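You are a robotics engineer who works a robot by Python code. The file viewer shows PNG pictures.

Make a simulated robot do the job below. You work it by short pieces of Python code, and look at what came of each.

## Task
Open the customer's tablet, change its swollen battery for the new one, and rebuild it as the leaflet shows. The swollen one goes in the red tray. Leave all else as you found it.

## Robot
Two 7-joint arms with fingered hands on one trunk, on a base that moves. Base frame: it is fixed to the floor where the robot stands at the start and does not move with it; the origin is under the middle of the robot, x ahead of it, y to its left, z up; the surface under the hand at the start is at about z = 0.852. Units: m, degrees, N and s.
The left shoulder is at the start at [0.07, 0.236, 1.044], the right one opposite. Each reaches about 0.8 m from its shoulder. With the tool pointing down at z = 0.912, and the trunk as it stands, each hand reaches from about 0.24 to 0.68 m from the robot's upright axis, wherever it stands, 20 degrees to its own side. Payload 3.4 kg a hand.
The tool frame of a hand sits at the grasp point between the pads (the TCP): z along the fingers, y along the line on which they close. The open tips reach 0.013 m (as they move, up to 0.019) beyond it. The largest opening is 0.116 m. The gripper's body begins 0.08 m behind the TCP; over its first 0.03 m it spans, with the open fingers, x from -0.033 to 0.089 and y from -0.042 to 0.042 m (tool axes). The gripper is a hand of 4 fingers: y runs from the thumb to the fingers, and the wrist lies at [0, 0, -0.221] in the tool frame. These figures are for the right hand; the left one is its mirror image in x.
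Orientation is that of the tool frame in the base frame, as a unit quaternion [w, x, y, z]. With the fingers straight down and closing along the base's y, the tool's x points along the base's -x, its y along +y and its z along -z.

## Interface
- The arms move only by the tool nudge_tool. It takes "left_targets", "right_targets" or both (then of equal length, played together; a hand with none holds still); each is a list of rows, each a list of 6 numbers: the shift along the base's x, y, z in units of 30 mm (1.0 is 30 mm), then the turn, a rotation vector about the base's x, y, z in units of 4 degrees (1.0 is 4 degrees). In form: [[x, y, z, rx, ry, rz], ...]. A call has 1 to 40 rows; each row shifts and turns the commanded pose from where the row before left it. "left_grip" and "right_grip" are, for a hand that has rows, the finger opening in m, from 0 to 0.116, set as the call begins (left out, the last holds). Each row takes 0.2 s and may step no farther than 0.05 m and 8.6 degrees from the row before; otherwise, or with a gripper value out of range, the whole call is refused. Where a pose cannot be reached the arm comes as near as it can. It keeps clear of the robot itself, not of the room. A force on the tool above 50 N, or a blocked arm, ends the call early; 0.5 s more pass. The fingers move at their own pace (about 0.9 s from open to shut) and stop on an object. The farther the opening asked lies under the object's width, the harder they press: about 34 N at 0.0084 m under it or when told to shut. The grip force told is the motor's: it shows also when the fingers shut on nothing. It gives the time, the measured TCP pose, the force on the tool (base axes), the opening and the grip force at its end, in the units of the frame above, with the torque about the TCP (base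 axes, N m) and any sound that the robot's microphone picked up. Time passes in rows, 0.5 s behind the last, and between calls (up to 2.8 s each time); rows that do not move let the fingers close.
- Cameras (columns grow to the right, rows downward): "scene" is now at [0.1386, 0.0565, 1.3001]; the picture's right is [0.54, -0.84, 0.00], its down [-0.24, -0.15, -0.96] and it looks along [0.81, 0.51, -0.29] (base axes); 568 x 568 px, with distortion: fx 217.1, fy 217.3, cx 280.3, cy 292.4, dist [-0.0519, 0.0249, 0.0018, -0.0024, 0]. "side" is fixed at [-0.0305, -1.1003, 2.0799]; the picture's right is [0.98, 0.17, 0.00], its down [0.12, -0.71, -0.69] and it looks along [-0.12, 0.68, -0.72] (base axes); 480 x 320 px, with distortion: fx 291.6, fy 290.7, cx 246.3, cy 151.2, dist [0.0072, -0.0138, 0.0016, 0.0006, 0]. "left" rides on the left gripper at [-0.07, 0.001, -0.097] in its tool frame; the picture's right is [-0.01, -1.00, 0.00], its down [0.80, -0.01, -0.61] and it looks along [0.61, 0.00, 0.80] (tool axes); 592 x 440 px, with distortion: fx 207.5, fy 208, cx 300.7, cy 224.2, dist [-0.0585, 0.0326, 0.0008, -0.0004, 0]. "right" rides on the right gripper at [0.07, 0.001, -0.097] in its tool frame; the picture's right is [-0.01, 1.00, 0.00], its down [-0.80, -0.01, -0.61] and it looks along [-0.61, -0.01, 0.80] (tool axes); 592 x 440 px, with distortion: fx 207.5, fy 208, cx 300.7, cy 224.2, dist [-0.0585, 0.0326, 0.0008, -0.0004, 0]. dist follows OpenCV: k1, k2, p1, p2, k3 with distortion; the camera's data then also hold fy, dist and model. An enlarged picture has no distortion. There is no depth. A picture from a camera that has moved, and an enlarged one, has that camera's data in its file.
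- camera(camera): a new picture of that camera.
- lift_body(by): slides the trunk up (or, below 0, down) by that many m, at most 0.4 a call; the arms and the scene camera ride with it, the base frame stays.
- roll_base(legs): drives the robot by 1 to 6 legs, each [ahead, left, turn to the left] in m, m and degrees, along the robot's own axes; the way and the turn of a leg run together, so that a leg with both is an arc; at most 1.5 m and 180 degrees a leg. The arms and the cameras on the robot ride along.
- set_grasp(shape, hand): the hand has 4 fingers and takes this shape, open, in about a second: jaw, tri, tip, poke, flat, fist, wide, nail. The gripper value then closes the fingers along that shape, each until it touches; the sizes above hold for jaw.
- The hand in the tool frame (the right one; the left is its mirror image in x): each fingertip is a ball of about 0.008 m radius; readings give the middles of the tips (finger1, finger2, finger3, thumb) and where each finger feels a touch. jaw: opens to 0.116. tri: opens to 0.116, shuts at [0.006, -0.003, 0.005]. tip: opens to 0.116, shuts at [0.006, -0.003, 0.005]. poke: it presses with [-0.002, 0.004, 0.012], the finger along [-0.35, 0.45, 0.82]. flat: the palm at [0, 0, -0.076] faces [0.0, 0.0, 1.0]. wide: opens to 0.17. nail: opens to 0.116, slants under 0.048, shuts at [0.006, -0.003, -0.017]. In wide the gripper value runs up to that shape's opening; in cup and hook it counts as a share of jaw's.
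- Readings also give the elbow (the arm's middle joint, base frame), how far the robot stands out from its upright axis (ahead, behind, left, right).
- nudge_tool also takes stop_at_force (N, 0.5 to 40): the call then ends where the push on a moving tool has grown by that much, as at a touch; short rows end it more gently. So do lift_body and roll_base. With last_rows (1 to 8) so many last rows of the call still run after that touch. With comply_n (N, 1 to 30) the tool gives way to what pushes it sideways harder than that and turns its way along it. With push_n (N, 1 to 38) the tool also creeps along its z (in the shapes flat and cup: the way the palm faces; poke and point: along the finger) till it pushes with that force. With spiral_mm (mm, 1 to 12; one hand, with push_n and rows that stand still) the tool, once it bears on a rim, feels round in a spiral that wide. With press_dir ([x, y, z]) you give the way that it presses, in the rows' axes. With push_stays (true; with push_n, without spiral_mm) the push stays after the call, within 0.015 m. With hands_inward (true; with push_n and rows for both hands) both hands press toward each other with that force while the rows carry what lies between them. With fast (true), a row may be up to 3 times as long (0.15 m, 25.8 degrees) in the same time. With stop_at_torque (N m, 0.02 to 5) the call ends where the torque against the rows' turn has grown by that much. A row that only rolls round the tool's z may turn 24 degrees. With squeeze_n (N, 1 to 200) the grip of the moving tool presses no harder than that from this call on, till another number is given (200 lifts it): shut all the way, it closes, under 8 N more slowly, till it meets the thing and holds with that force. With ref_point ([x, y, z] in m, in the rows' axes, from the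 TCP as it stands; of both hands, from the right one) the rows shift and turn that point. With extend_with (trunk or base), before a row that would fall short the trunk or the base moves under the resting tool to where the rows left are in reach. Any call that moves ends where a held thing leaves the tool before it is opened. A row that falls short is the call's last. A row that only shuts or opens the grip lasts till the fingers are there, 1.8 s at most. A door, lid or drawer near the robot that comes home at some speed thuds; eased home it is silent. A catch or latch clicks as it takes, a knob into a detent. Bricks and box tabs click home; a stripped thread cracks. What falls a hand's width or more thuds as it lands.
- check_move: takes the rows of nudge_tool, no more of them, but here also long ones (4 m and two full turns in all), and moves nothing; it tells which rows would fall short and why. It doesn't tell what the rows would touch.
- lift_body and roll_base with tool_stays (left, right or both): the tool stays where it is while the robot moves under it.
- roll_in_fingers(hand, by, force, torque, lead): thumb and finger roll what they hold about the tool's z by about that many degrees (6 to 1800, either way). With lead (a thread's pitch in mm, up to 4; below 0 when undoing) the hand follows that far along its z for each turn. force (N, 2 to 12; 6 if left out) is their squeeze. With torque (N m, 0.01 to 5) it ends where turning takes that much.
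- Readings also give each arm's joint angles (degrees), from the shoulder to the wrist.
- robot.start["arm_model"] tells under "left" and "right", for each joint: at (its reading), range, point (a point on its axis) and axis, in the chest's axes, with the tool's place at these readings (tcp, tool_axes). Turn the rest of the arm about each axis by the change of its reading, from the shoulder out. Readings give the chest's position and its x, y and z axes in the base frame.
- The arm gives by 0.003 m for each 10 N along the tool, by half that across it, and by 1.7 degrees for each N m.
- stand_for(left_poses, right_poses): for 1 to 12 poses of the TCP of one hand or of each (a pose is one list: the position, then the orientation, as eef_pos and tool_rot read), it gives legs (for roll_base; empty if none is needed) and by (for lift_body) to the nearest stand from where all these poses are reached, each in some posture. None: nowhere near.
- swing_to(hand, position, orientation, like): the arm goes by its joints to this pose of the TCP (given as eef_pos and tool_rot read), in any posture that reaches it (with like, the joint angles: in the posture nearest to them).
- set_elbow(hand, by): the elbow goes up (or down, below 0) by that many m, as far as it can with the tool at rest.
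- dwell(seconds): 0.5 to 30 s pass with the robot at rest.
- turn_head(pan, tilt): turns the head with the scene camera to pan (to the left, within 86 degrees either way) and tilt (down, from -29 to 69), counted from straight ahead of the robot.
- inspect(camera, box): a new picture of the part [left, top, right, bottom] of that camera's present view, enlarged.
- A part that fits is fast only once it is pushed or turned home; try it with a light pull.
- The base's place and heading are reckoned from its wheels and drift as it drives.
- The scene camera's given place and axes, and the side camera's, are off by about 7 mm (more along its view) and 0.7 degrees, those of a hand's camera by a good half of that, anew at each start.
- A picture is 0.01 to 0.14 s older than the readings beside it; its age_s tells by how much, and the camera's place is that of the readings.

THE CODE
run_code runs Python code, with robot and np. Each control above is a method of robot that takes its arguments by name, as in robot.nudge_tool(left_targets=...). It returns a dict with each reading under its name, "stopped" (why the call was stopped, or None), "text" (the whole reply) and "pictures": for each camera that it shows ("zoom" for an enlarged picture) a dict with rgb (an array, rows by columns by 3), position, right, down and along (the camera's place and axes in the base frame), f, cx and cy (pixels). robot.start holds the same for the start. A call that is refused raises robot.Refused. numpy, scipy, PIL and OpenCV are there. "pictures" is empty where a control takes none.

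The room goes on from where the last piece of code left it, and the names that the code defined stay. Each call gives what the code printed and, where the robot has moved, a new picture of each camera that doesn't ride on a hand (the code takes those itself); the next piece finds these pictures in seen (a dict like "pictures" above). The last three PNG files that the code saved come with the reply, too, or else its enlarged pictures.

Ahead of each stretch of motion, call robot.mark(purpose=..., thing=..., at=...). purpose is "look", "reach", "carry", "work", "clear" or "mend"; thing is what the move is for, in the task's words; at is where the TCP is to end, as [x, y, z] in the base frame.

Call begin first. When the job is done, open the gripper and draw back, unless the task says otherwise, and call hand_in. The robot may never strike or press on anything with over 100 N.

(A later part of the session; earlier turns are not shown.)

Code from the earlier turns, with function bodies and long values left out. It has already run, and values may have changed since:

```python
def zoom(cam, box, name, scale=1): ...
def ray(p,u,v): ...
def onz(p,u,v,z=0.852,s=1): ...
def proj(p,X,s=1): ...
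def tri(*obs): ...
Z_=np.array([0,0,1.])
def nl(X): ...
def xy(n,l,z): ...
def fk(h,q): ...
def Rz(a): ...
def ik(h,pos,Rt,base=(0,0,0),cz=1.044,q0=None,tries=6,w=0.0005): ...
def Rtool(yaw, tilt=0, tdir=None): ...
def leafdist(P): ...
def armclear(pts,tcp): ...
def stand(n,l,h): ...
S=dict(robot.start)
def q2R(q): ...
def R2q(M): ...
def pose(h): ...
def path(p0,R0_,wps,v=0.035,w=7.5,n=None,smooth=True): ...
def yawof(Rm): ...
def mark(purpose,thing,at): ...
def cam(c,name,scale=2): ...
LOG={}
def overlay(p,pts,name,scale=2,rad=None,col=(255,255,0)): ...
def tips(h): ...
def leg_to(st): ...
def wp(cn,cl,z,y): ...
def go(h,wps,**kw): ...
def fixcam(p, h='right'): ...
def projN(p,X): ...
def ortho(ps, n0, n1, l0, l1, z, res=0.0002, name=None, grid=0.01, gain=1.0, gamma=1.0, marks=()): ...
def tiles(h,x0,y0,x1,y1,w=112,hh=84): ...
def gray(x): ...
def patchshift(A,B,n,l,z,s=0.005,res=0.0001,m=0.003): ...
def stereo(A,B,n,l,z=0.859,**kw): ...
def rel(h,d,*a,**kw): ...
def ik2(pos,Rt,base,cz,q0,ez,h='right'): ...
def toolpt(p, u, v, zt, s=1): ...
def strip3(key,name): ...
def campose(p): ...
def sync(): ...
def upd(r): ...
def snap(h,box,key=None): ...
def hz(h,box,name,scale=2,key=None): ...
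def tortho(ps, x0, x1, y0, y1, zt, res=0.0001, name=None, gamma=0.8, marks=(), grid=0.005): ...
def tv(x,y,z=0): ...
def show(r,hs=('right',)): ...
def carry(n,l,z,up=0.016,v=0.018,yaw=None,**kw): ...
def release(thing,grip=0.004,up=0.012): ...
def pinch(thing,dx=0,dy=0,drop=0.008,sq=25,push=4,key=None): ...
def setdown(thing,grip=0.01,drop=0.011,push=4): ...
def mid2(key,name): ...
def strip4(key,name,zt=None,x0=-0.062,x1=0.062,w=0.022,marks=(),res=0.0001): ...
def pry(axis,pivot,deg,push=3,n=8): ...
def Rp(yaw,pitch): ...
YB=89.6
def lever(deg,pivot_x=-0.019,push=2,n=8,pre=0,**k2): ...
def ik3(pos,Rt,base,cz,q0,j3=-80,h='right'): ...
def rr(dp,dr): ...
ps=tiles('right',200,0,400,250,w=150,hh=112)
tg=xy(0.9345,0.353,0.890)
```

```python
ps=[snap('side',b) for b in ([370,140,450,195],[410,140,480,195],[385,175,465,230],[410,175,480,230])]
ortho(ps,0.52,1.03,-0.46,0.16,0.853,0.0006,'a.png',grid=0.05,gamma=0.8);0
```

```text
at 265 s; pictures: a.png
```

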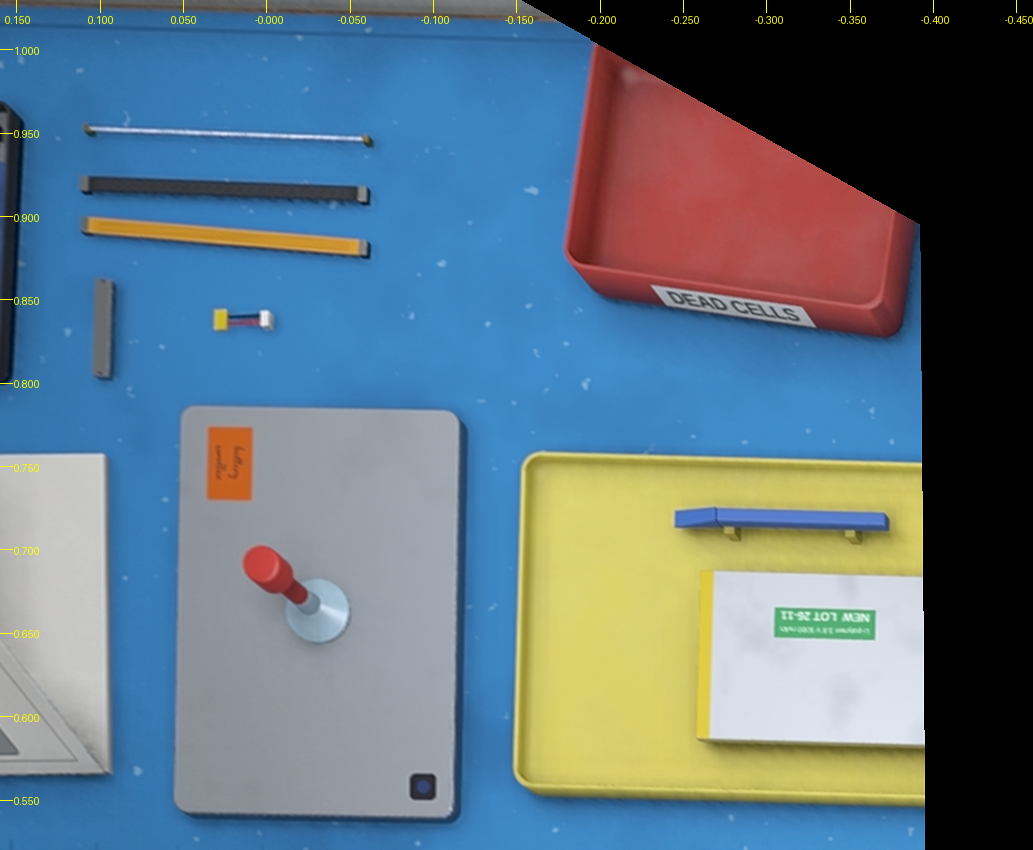

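```python
SF_PARK=xy(0.852,-0.056,0.8455)
mark('carry','far adhesive strip',SF_PARK)
go('right',[(xy(0.928,0.325,0.962),Rp(YB,3)),(xy(0.90,0.20,0.972),Rp(YB,0)),(xy(0.855,-0.06,0.968),Rp(YB,-2)),(xy(0.852,-0.10,0.945),Rp(YB,-3))],v=0.028,hold=1)
cam('right','b.png',2)
p=zoom('side',[400,130,480,200],'c.png',2)
```

```text
right nl [ 0.8604 -0.0247  0.9676] yaw 89.5 z [ 0.003  0.034 -0.999] F [ 0.6  0.4 -0.1] T [-0.03, 0.02, -0.02] w 0.0 gf 14.2 q [54, 146, -112, 104, -60, 44, 26] elb 0.35
  t 269.0 heard: thud | stopped in row 19 (right hand): the held thing left the tool; the commanded pose is now the measured one
Traceback (most recent call last):
  File "code106", line 4, in <module>
    go('right',[(xy(0.928,0.325,0.962),Rp(YB,3)),(xy(0.90,0.20,0.972),Rp(YB,0)),(xy(0.855,-0.06,0.968),Rp(YB,-2)),(xy(0.852,-0.10,0.945),Rp(YB,-3))],v=0.028,hold=1)
    ~~^^^^^^^^^^^^^^^^^^^^^^^^^^^^^^^^^^^^^^^^^^^^^^^^^^^^^^^^^^^^^^^^^^^^^^^^^^^^^^^^^^^^^^^^^^^^^^^^^^^^^^^^^^^^^^^^^^^^^^^^^^^^^^^^^^^^^^^^^^^^^^^^^^^^^^^^^^^^^^
  File "code35", line 4, in go
    if 'out of reach' in r['text'] or (r['stopped'] and 'stop_at_force' not in kw): raise RuntimeError('move ended early: '+str(r['stopped']))
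                                                                                    ^^^^^^^^^^^^^^^^^^^^^^^^^^^^^^^^^^^^^^^^^^^^^^^^^^^^^^^^^^
RuntimeError: move ended early: stopped in row 19 (right hand): the held thing left the tool; the commanded pose is now the measured one
at 269 s; pictures: scene, side
```

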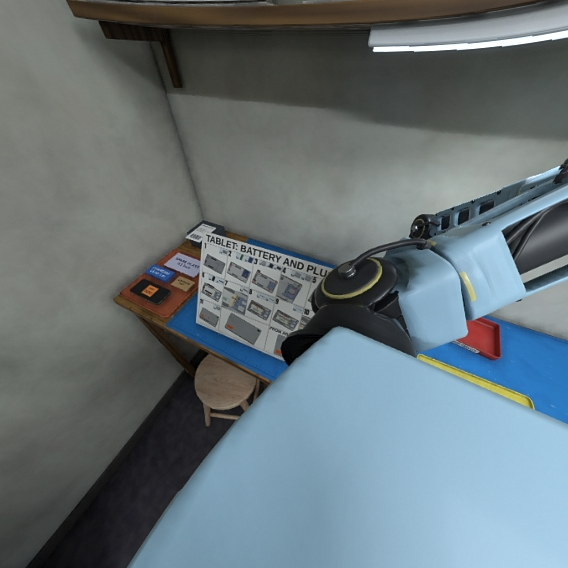

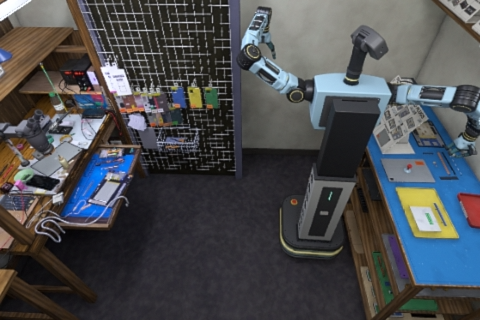

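```python
cam('right','b.png',2)
p=zoom('side',[400,120,480,200],'c.png',2)
ps=tiles('right',120,0,480,330,w=200,hh=150);LOG['s21']=ps
ortho(ps,0.76,1.02,-0.16,0.2,0.853,0.0003,'a.png',grid=0.02,gamma=0.7);0
```

```text
at 269 s; pictures: b.png, c.png, a.png
```

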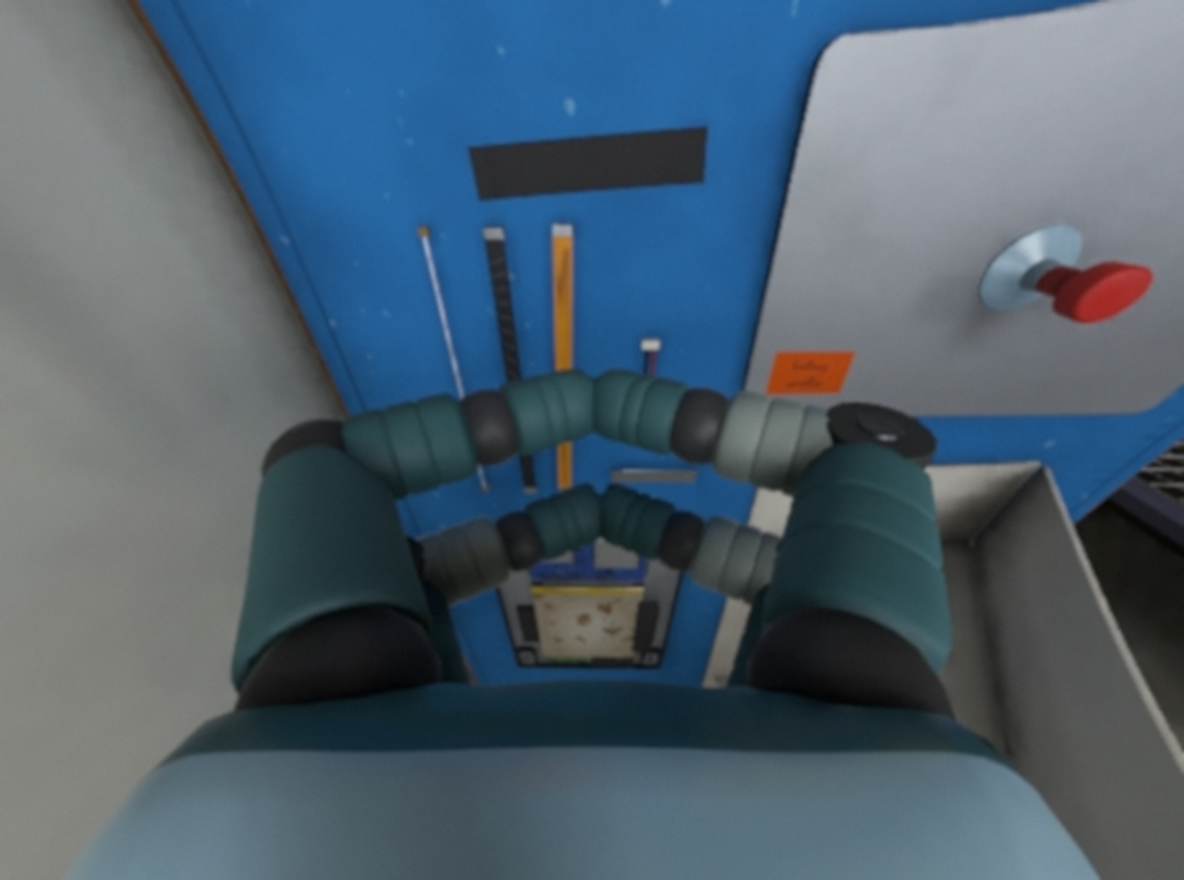

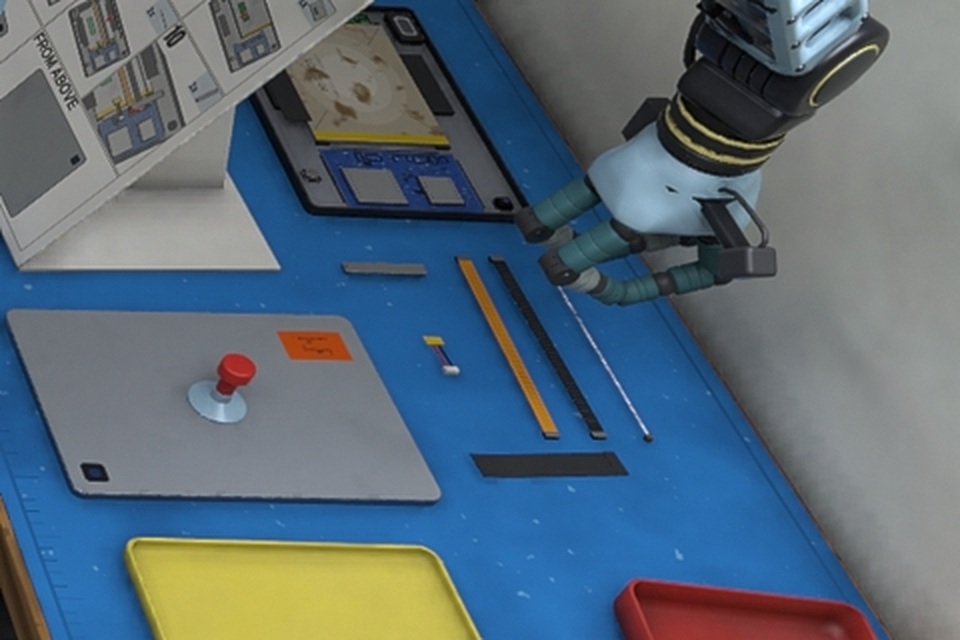

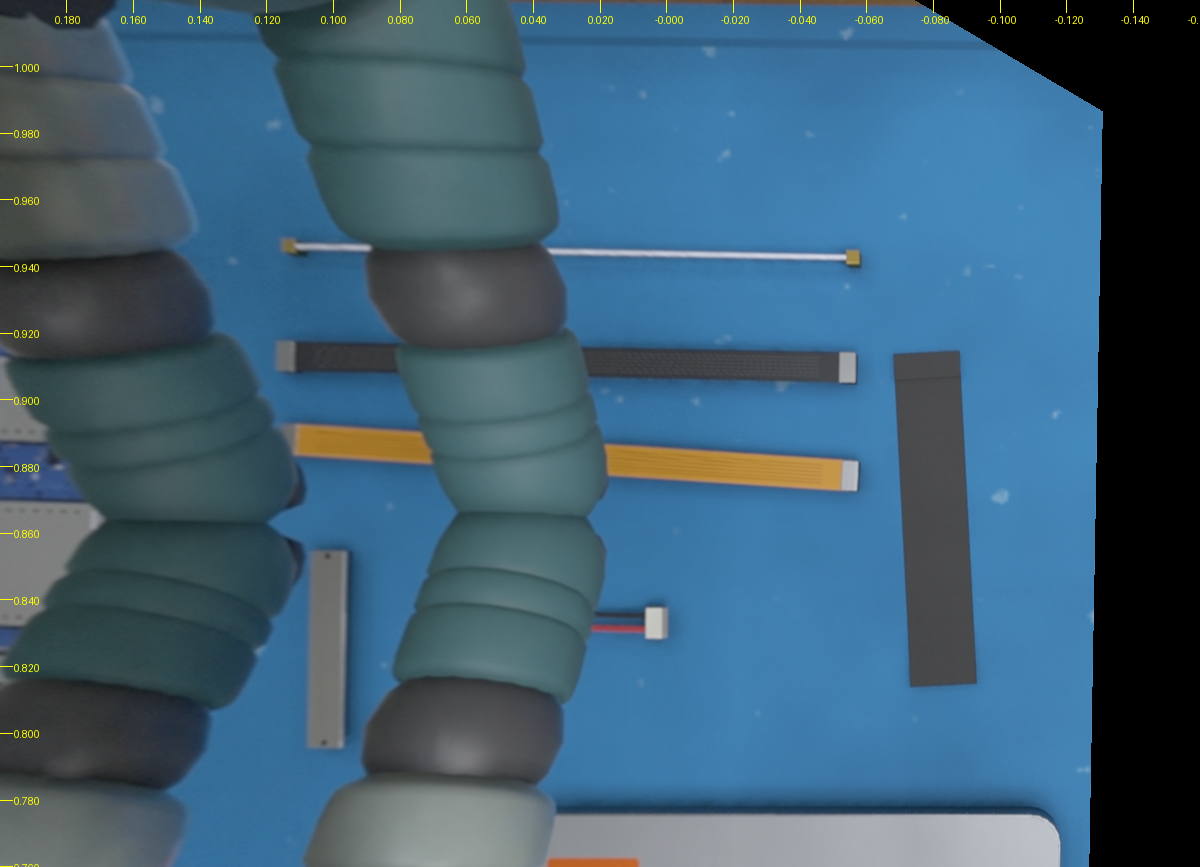

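```python
SF_TAB=(0.9105,-0.078)
tg=xy(0.8225,0.3645,0.8575)
mark('reach','near adhesive strip',tg)
go('right',[(xy(0.85,0.22,0.90),Rp(YB,-2)),(xy(0.826,0.355,0.870),Rp(YB,-3)),(tg,Rp(YB,-3))],v=0.032,grip=0.0145,hold=2)
strip4('n1','a.png');cam('right','b.png',2)
p=zoom('side',[365,65,465,155],'c.png',1.5)
```

```text
right nl [0.8229 0.3662 0.8576] yaw 89.7 z [-0.001  0.054 -0.999] F [ 0.   0.1 -0.1] T [0.0, 0.0, 0.0] w 0.0142 gf 0.1 q [34, 83, -66, 79, -88, 55, 81] elb 0.12
  t 272.9 right_mean force: [-0.19, 0.48, -0.33]
at 273 s; pictures: scene, side, a.png, b.png, c.png
```

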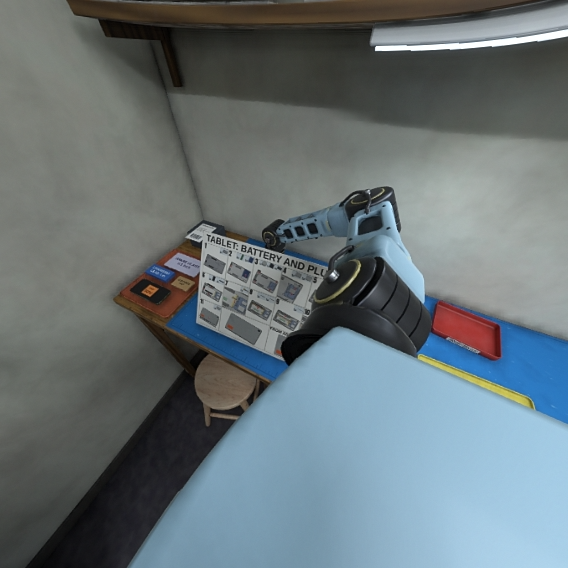

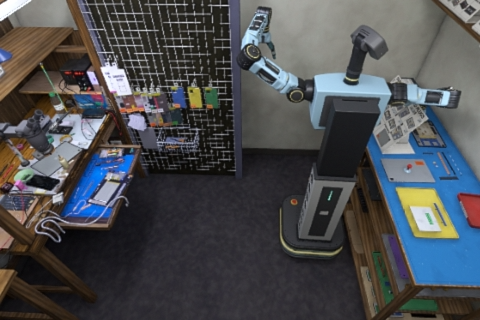

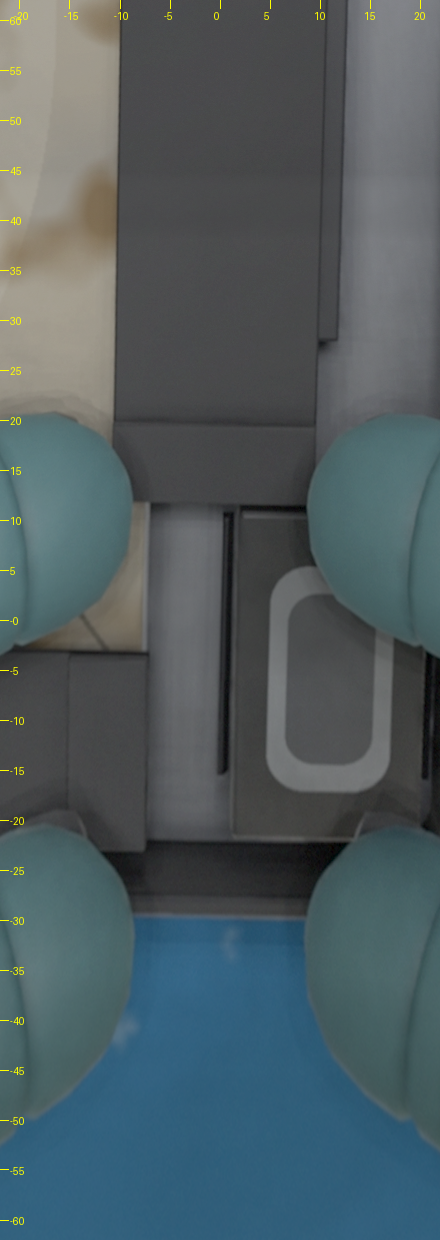

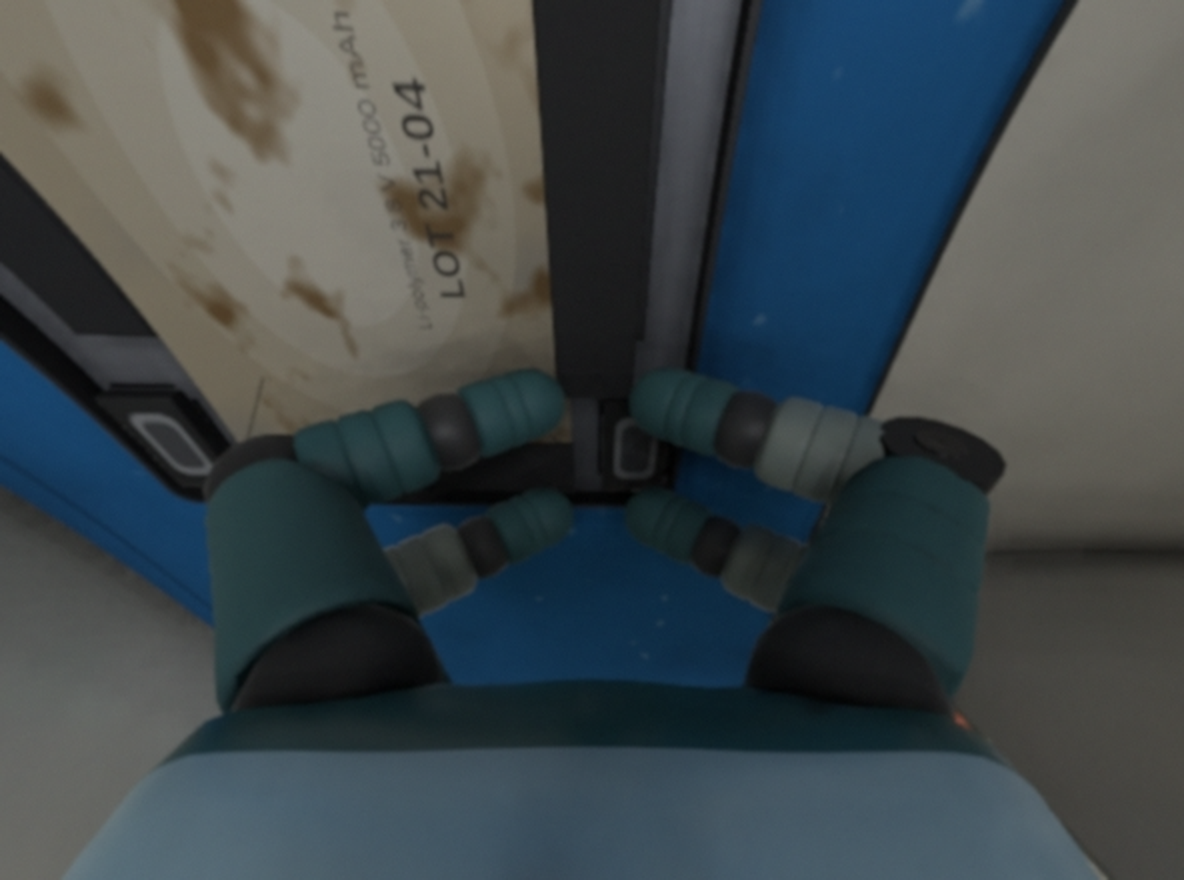

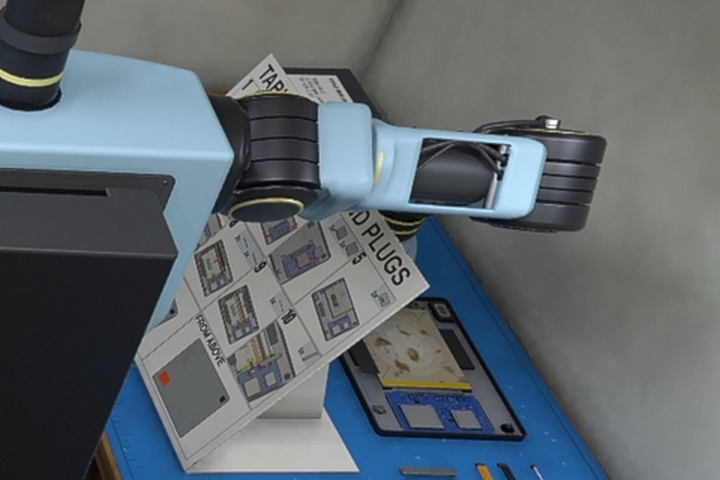

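```python
YB=88.8
P,Rm=pose('right');tg=P+tv(-0.0024,-0.0007,-0.003)
mark('reach','near adhesive strip',tg-0.003*Z_)
go('right',[(tg,Rp(YB,-3))],n=2)
pinch('strip',drop=0.006,sq=7,push=3)
r=upd(robot.nudge_tool(right_targets=[[0]*6]*4,right_grip=0.0,squeeze_n=14,push_n=3));show(r);print(S['right_fingertips'])
strip4('n2','a.png',zt=-0.009);mid2('n2m','b.png')
```

```text
right nl [0.824  0.3686 0.8526] yaw 89.1 z [-0.     0.054 -0.999] F [ 0.3 -0.1  0. ] T [0.02, 0.01, 0.0] w 0.0142 gf 0.1 q [35, 82, -66, 77, -88, 55, 81] elb 0.12
  t 273.9 
right nl [0.8239 0.3676 0.8509] yaw 89.1 z [-0.001  0.051 -0.999] F [1.1 0.4 0.3] T [-0.03, -0.01, -0.01] w 0.0148 gf 0.0 q [34, 82, -66, 77, -88, 55, 81] elb 0.12
  t 275.2 stopped in row 4 (right hand): the force on the tool changed by as much as was asked
right nl [0.8236 0.3677 0.8505] yaw 89.2 z [ 0.     0.051 -0.999] F [0.6 0.2 3.3] T [-0.03, -0.02, 0.02] w 0.0149 gf 0.0 q [34, 82, -66, 77, -89, 55, 81] elb 0.12
  t 275.9 right_mean force: [1.02, -0.24, 1.95] | right_touch: [-, -, [-0.0137, -0.0136, -0.0083], [0.0232, -0.0126, -0.0087]]
right nl [0.8231 0.3676 0.8504] yaw 89.2 z [ 0.002  0.05  -0.999] F [-1.  -0.1  2.3] T [-0.08, -0.01, 0.0] w 0.0064 gf 7.0 q [34, 82, -66, 77, -89, 55, 81] elb 0.12
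  t 277.2 right_mean force: [0.32, 0.04, 3.15] | right_touch: [[0.0195, 0.0089, -0.0088], -, -, [0.0181, -0.011, -0.0088]]
[[0.0187, 0.0115, -0.0174], [-0.0187, 0.0054, -0.0188], [-0.0189, -0.0058, -0.019], [0.0186, -0.0125, -0.0179]]
right nl [0.8231 0.3676 0.8503] yaw 89.1 z [ 0.002  0.05  -0.999] F [ 0.8 -0.   4.1] T [-0.01, 0.02, -0.01] w 0.0061 gf 13.2 q [34, 82, -66, 77, -89, 55, 81] elb 0.12
  t 278.2 right_mean force: [0.4, 0.11, 3.42] | right_touch: [[0.0185, 0.0089, -0.0081], -, -, [0.0183, -0.0111, -0.0096]]
[[0.0187, 0.0115, -0.0174], [-0.0192, 0.0051, -0.0189], [-0.0189, -0.0058, -0.019], [0.0186, -0.0125, -0.0179]]
at 278 s; pictures: scene, side, a.png, b.png
```

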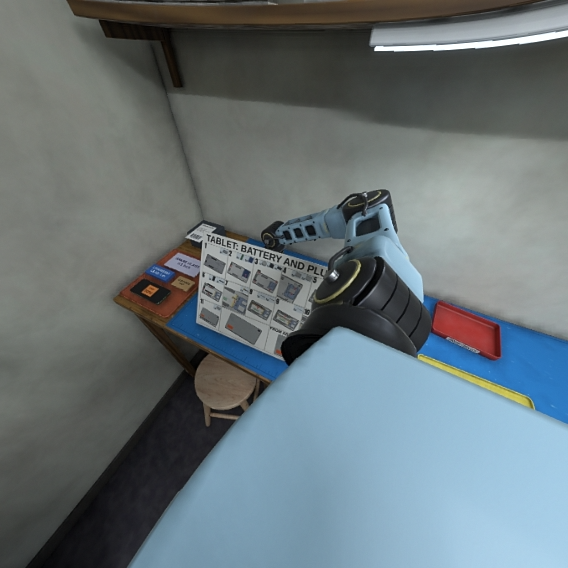

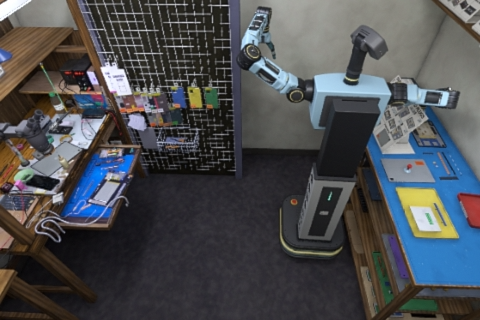

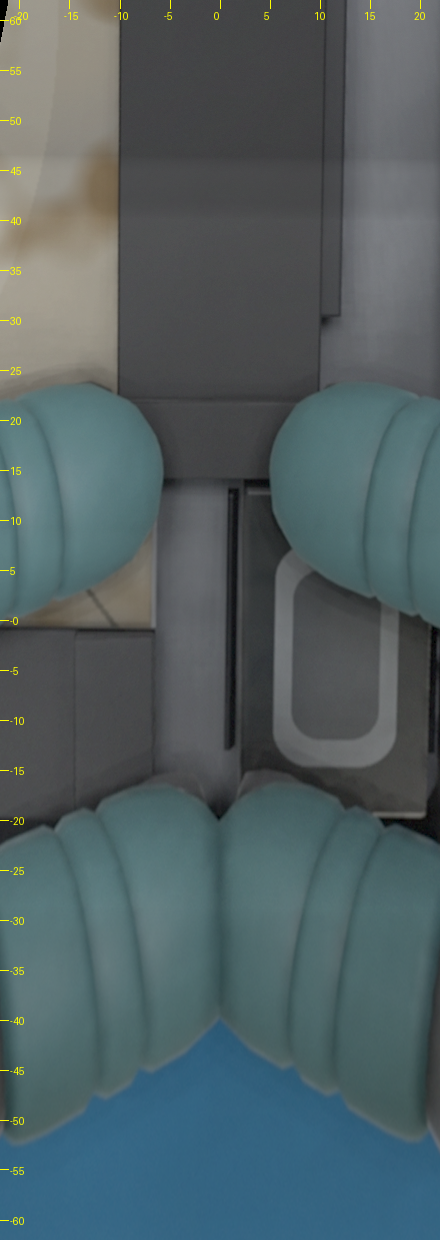

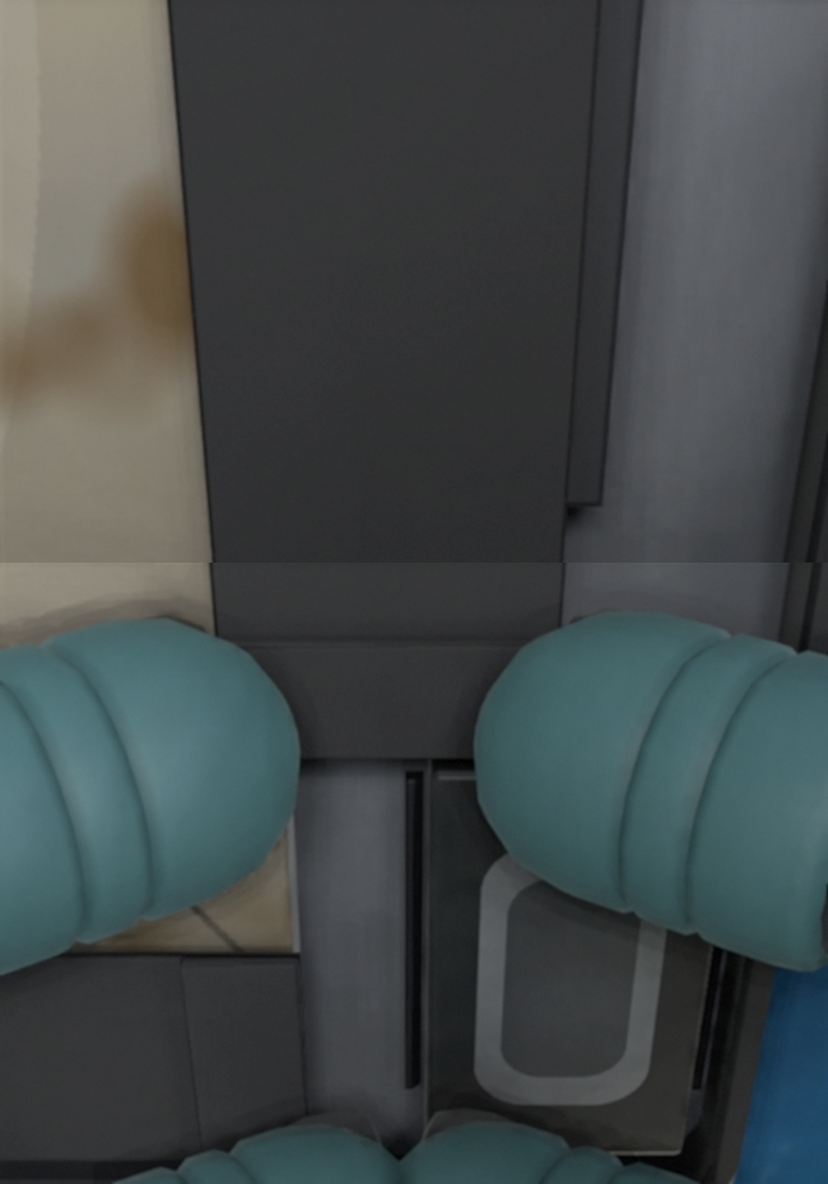

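```python
def lev2(dp,dr,n=10,push=2,py=0.0):
    # dp: front up; dr>0 lifts the tool's +y side
    Rm=pose('right')[1];ax=np.cross(Rm[:,0],Z_);ax/=np.linalg.norm(ax);ar=np.cross(Rm[:,1],Z_);ar/=np.linalg.norm(ar)
    rows=[[0,0,0]+[float(a) for a in (ax*dp+ar*dr)/n/4]]*n+[[0]*6]*2
    r=upd(robot.nudge_tool(right_targets=rows,ref_point=[float(a) for a in Rm@np.array([-0.019,py,-0.010])],push_n=push,press_dir=[0,0,-1]));show(r);print(S['right_fingertips'],nl(np.array(S['right_wrist_torque'])));return r
mark('work','near adhesive strip',pose('right')[0]+0.001*Z_)
lev2(8,4,n=12)
strip4('n3','a.png',zt=-0.009);mid2('n3m','b.png')
```

```text
right nl [0.8221 0.3668 0.8512] yaw 88.6 z [-0.07  -0.081 -0.994] F [ 1.  -1.   2.7] T [0.17, 0.02, 0.0] w 0.0044 gf 14.4 q [38, 75, -65, 66, -87, 67, 75] elb 0.10
  t 281.2 right_mean force: [1.06, -0.63, 2.74] | right_touch: [[0.0183, 0.0101, -0.0083], -, -, [0.0185, -0.0101, -0.0098]]
[[0.0191, 0.0109, -0.0167], [-0.0194, 0.0052, -0.0198], [-0.0195, -0.0052, -0.0198], [0.0187, -0.0118, -0.0186]] [ 0.171  -0.0083  0.    ]
at 281 s; pictures: scene, side, a.png, b.png
```

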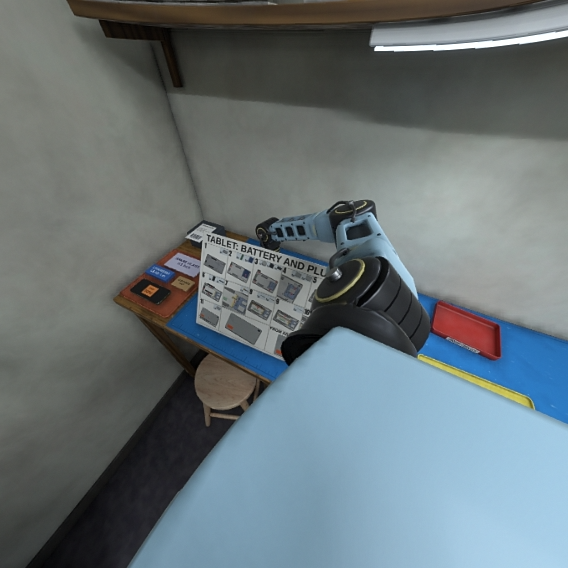

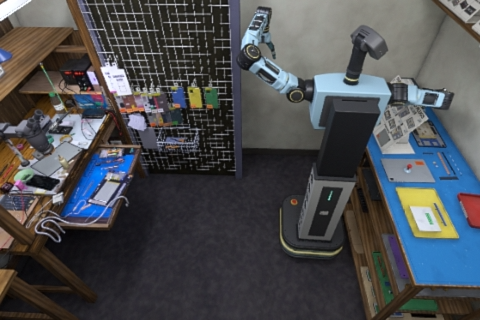

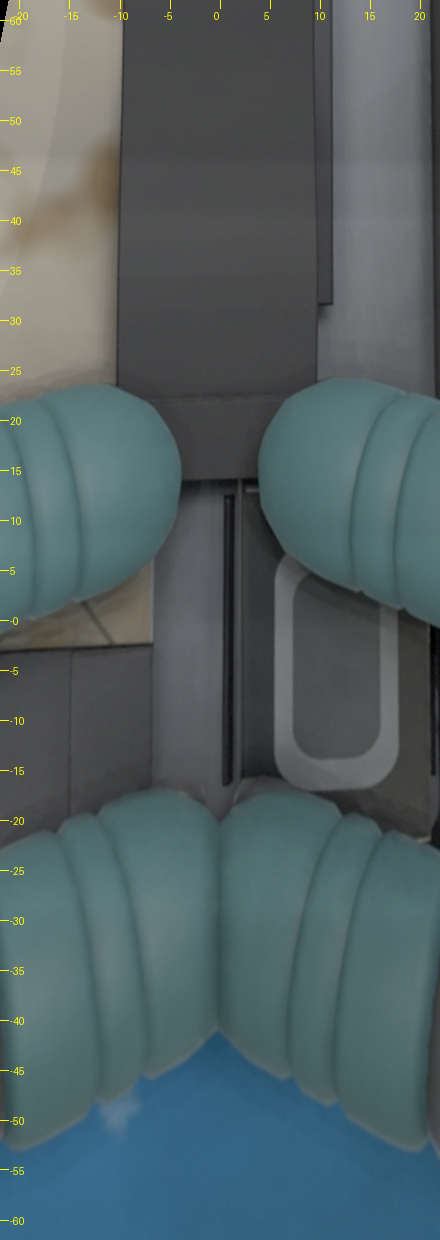

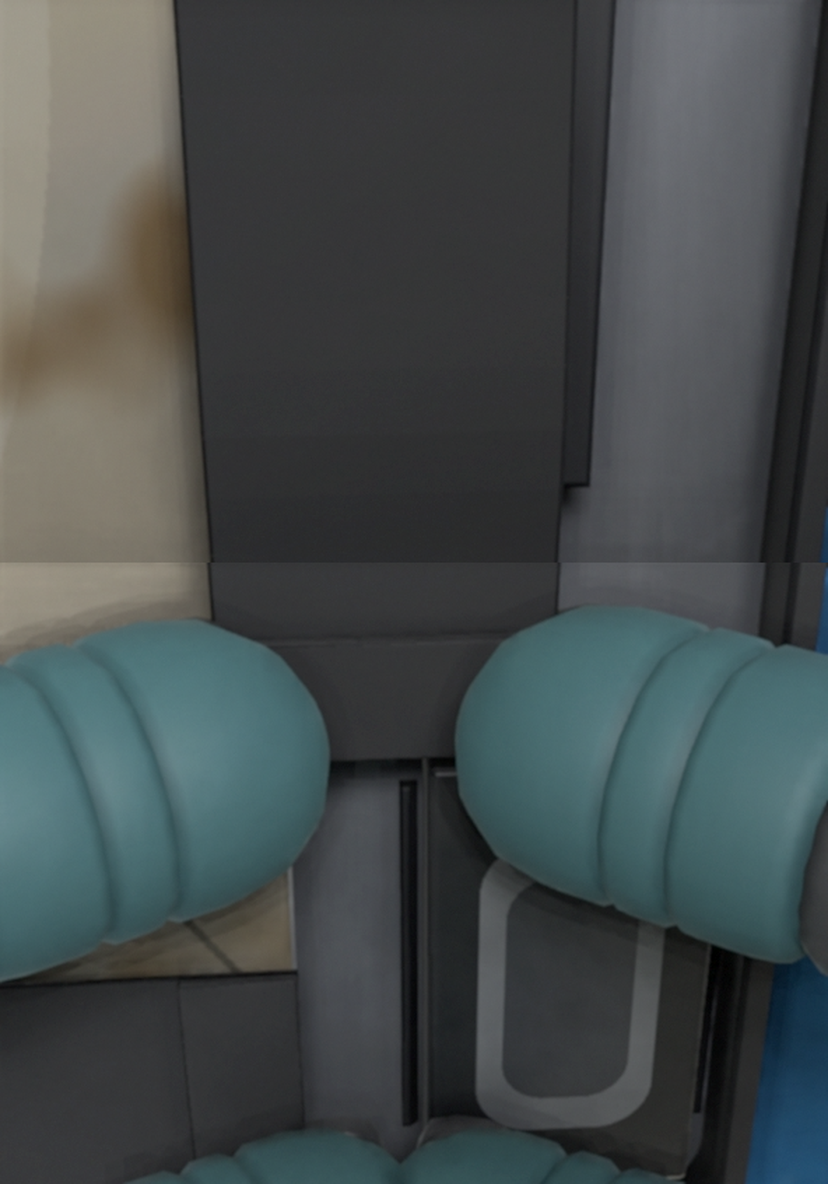

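```python
lev2(3.5,0.5,n=6)
strip4('n4','a.png',zt=-0.009);mid2('n4m','b.png')
```

```text
right nl [0.8237 0.3663 0.8511] yaw 88.3 z [-0.081 -0.137 -0.987] F [-0.1 -3.3  3.1] T [0.29, -0.02, -0.01] w 0.0043 gf 13.8 q [41, 72, -65, 62, -89, 72, 75] elb 0.09
  t 283.0 right_mean force: [0.33, -3.37, 3.24] | right_touch: [[0.0179, 0.0081, -0.0084], -, -, [0.0179, -0.0106, -0.0106]]
[[0.0181, 0.0101, -0.016], [-0.0194, 0.0052, -0.0198], [-0.0195, -0.0052, -0.0198], [0.019, -0.0105, -0.0178]] [ 0.2827 -0.0676 -0.01  ]
at 283 s; pictures: scene, side, a.png, b.png
```

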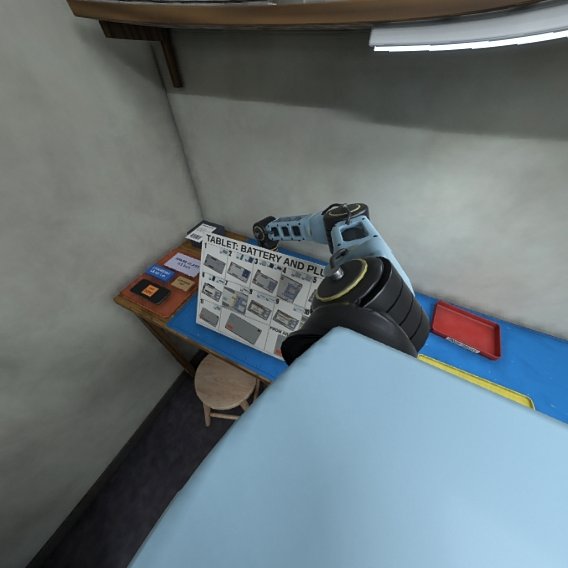

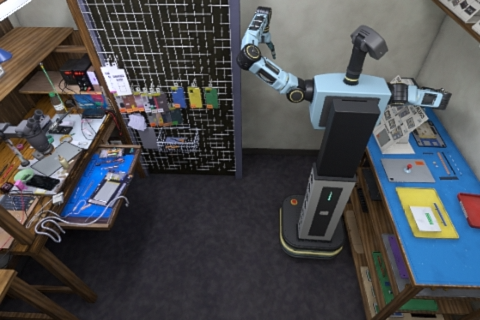

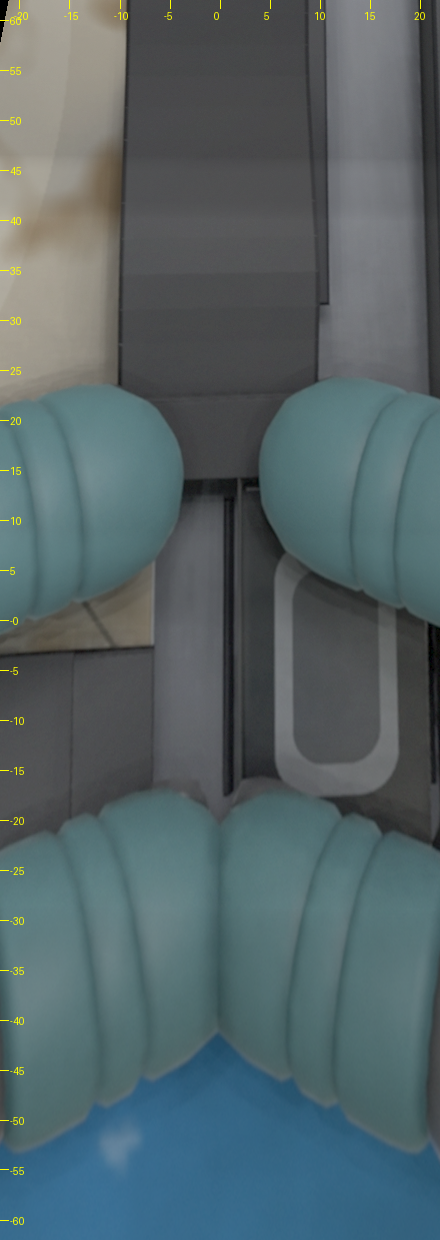

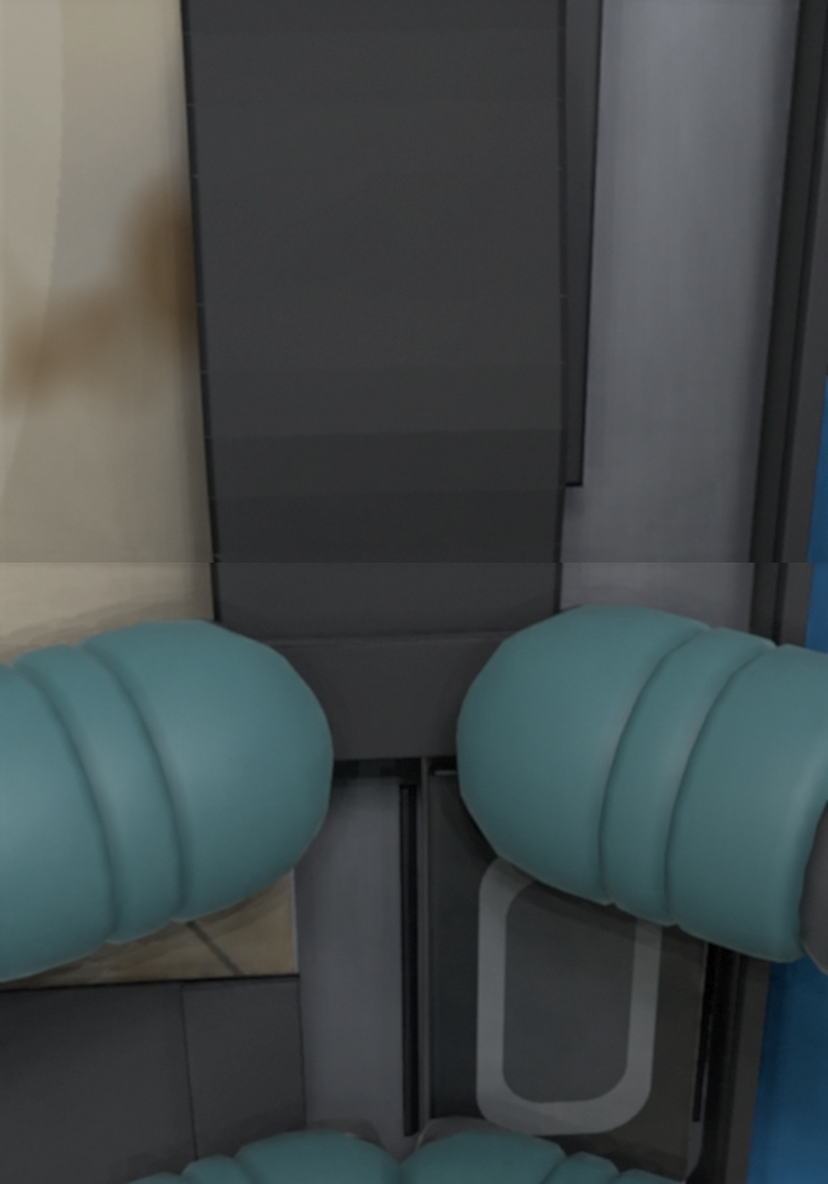

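```python
mark('work','near adhesive strip',pose('right')[0]+tv(0.002,0,0.008))
r=rel('right',tv(0.002,0,0.008),6,hold=2,stop_at_force=7);print(S['right_fingertips'])
strip4('n5','a.png',zt=-0.009);cam('right','b.png',2)
p=zoom('side',[400,115,460,160],'c.png',2)
```

```text
right nl [0.8235 0.3647 0.8585] yaw 88.3 z [-0.078 -0.144 -0.986] F [ 0.5 -2.3 -0.3] T [0.05, 0.03, 0.04] w 0.0043 gf 14.1 q [41, 73, -65, 64, -89, 73, 75] elb 0.09
  t 284.9 right_mean force: [0.59, -1.66, -0.12] | right_touch: [[0.0184, 0.0089, -0.0087], -, -, [0.0188, -0.0103, -0.0094]]
[[0.0181, 0.0101, -0.016], [-0.0189, 0.0059, -0.0184], [-0.0187, -0.0053, -0.0196], [0.019, -0.0105, -0.0178]]
at 285 s; pictures: scene, side, a.png, b.png, c.png
```

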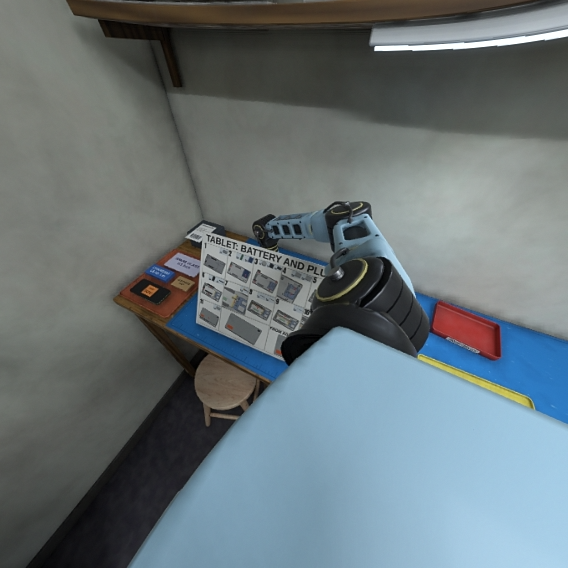

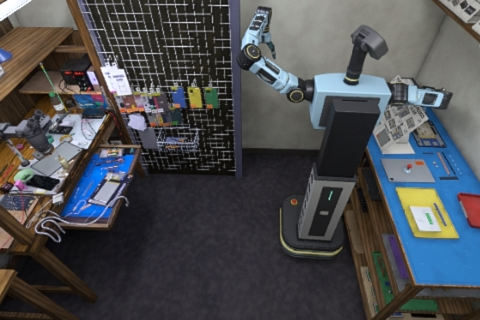

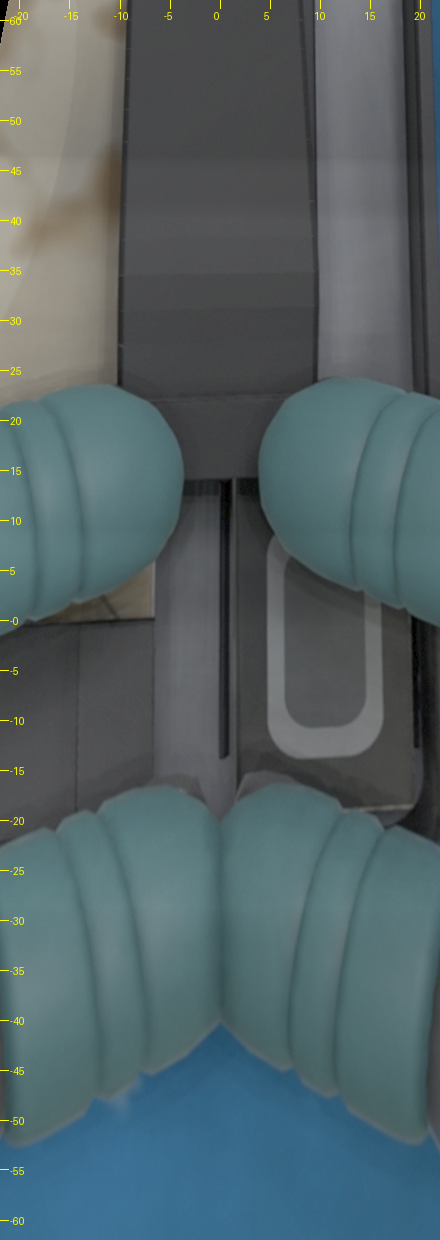

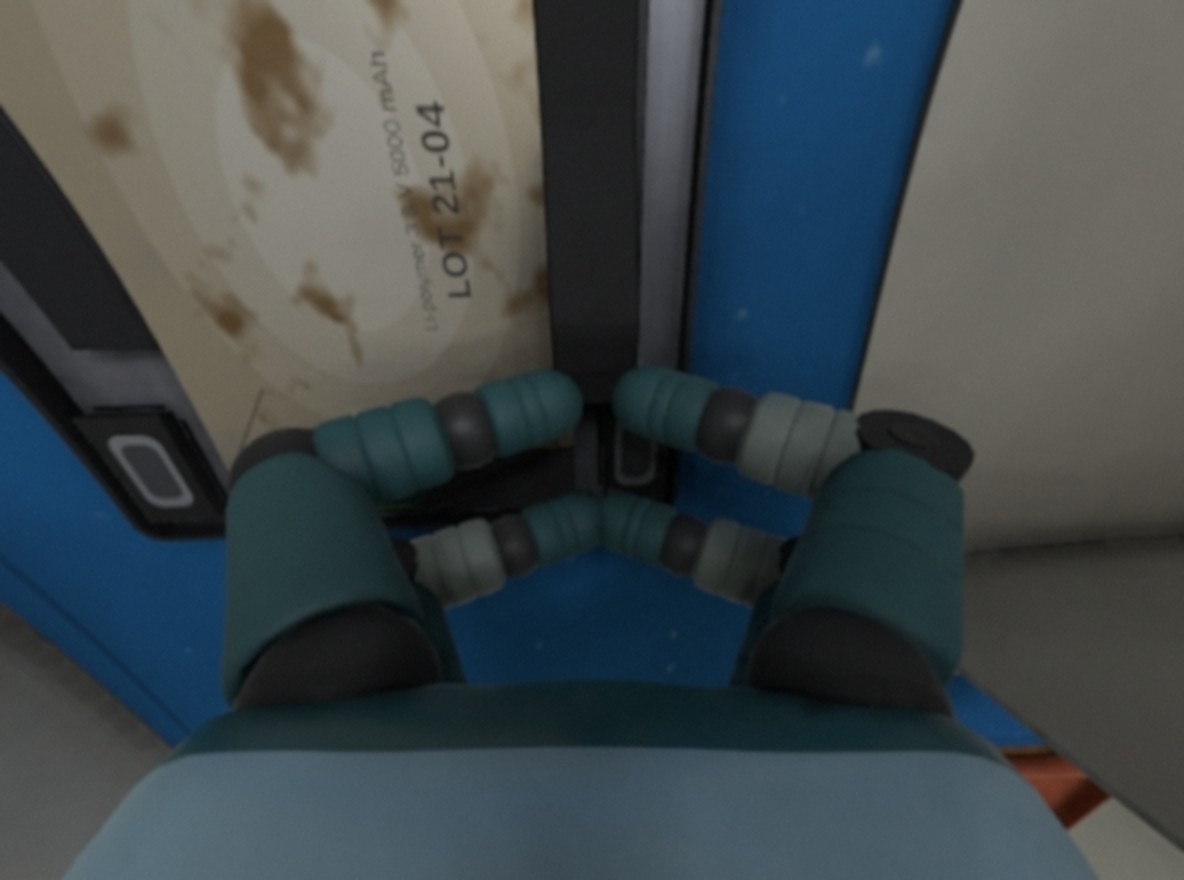

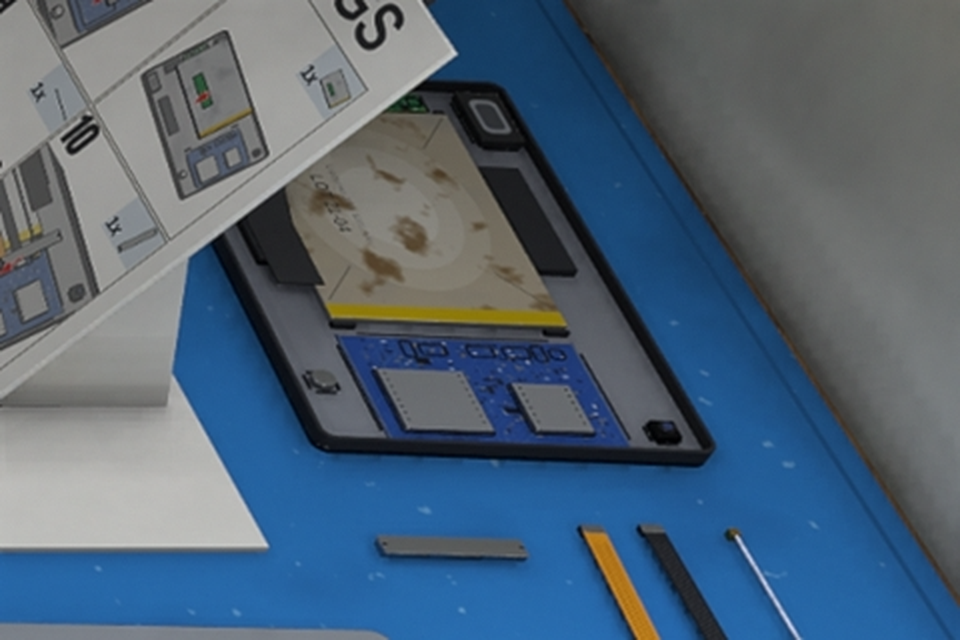

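```python
tg=xy(0.826,0.305,0.945)
mark('work','near adhesive strip',tg)
go('right',[(xy(0.8235,0.350,0.892),Rp(YB,6)),(tg,Rp(YB,2))],v=0.007,w=1.5,hold=2,stop_at_force=4);print(S['right_fingertips'])
cam('right','b.png',2);mid2('n6m','a.png')
p=zoom('side',[400,105,460,150],'c.png',2)
```

```text
right nl [0.8236 0.305  0.9447] yaw 89.0 z [-0.008 -0.039 -0.999] F [ 0.1 -0.5  0.3] T [0.0, 0.0, 0.04] w 0.0043 gf 13.7 q [38, 101, -66, 95, -82, 63, 82] elb 0.20
  t 289.8 right_mean force: [-0.44, -0.21, 0.04] | right_touch: [[0.018, 0.0091, -0.0088], -, -, [0.0175, -0.01, -0.0092]]
[[0.0194, 0.0109, -0.0166], [-0.0189, 0.0059, -0.0184], [-0.0187, -0.0053, -0.0196], [0.0187, -0.0117, -0.0184]]
at 290 s; pictures: scene, side, b.png, a.png, c.png
```

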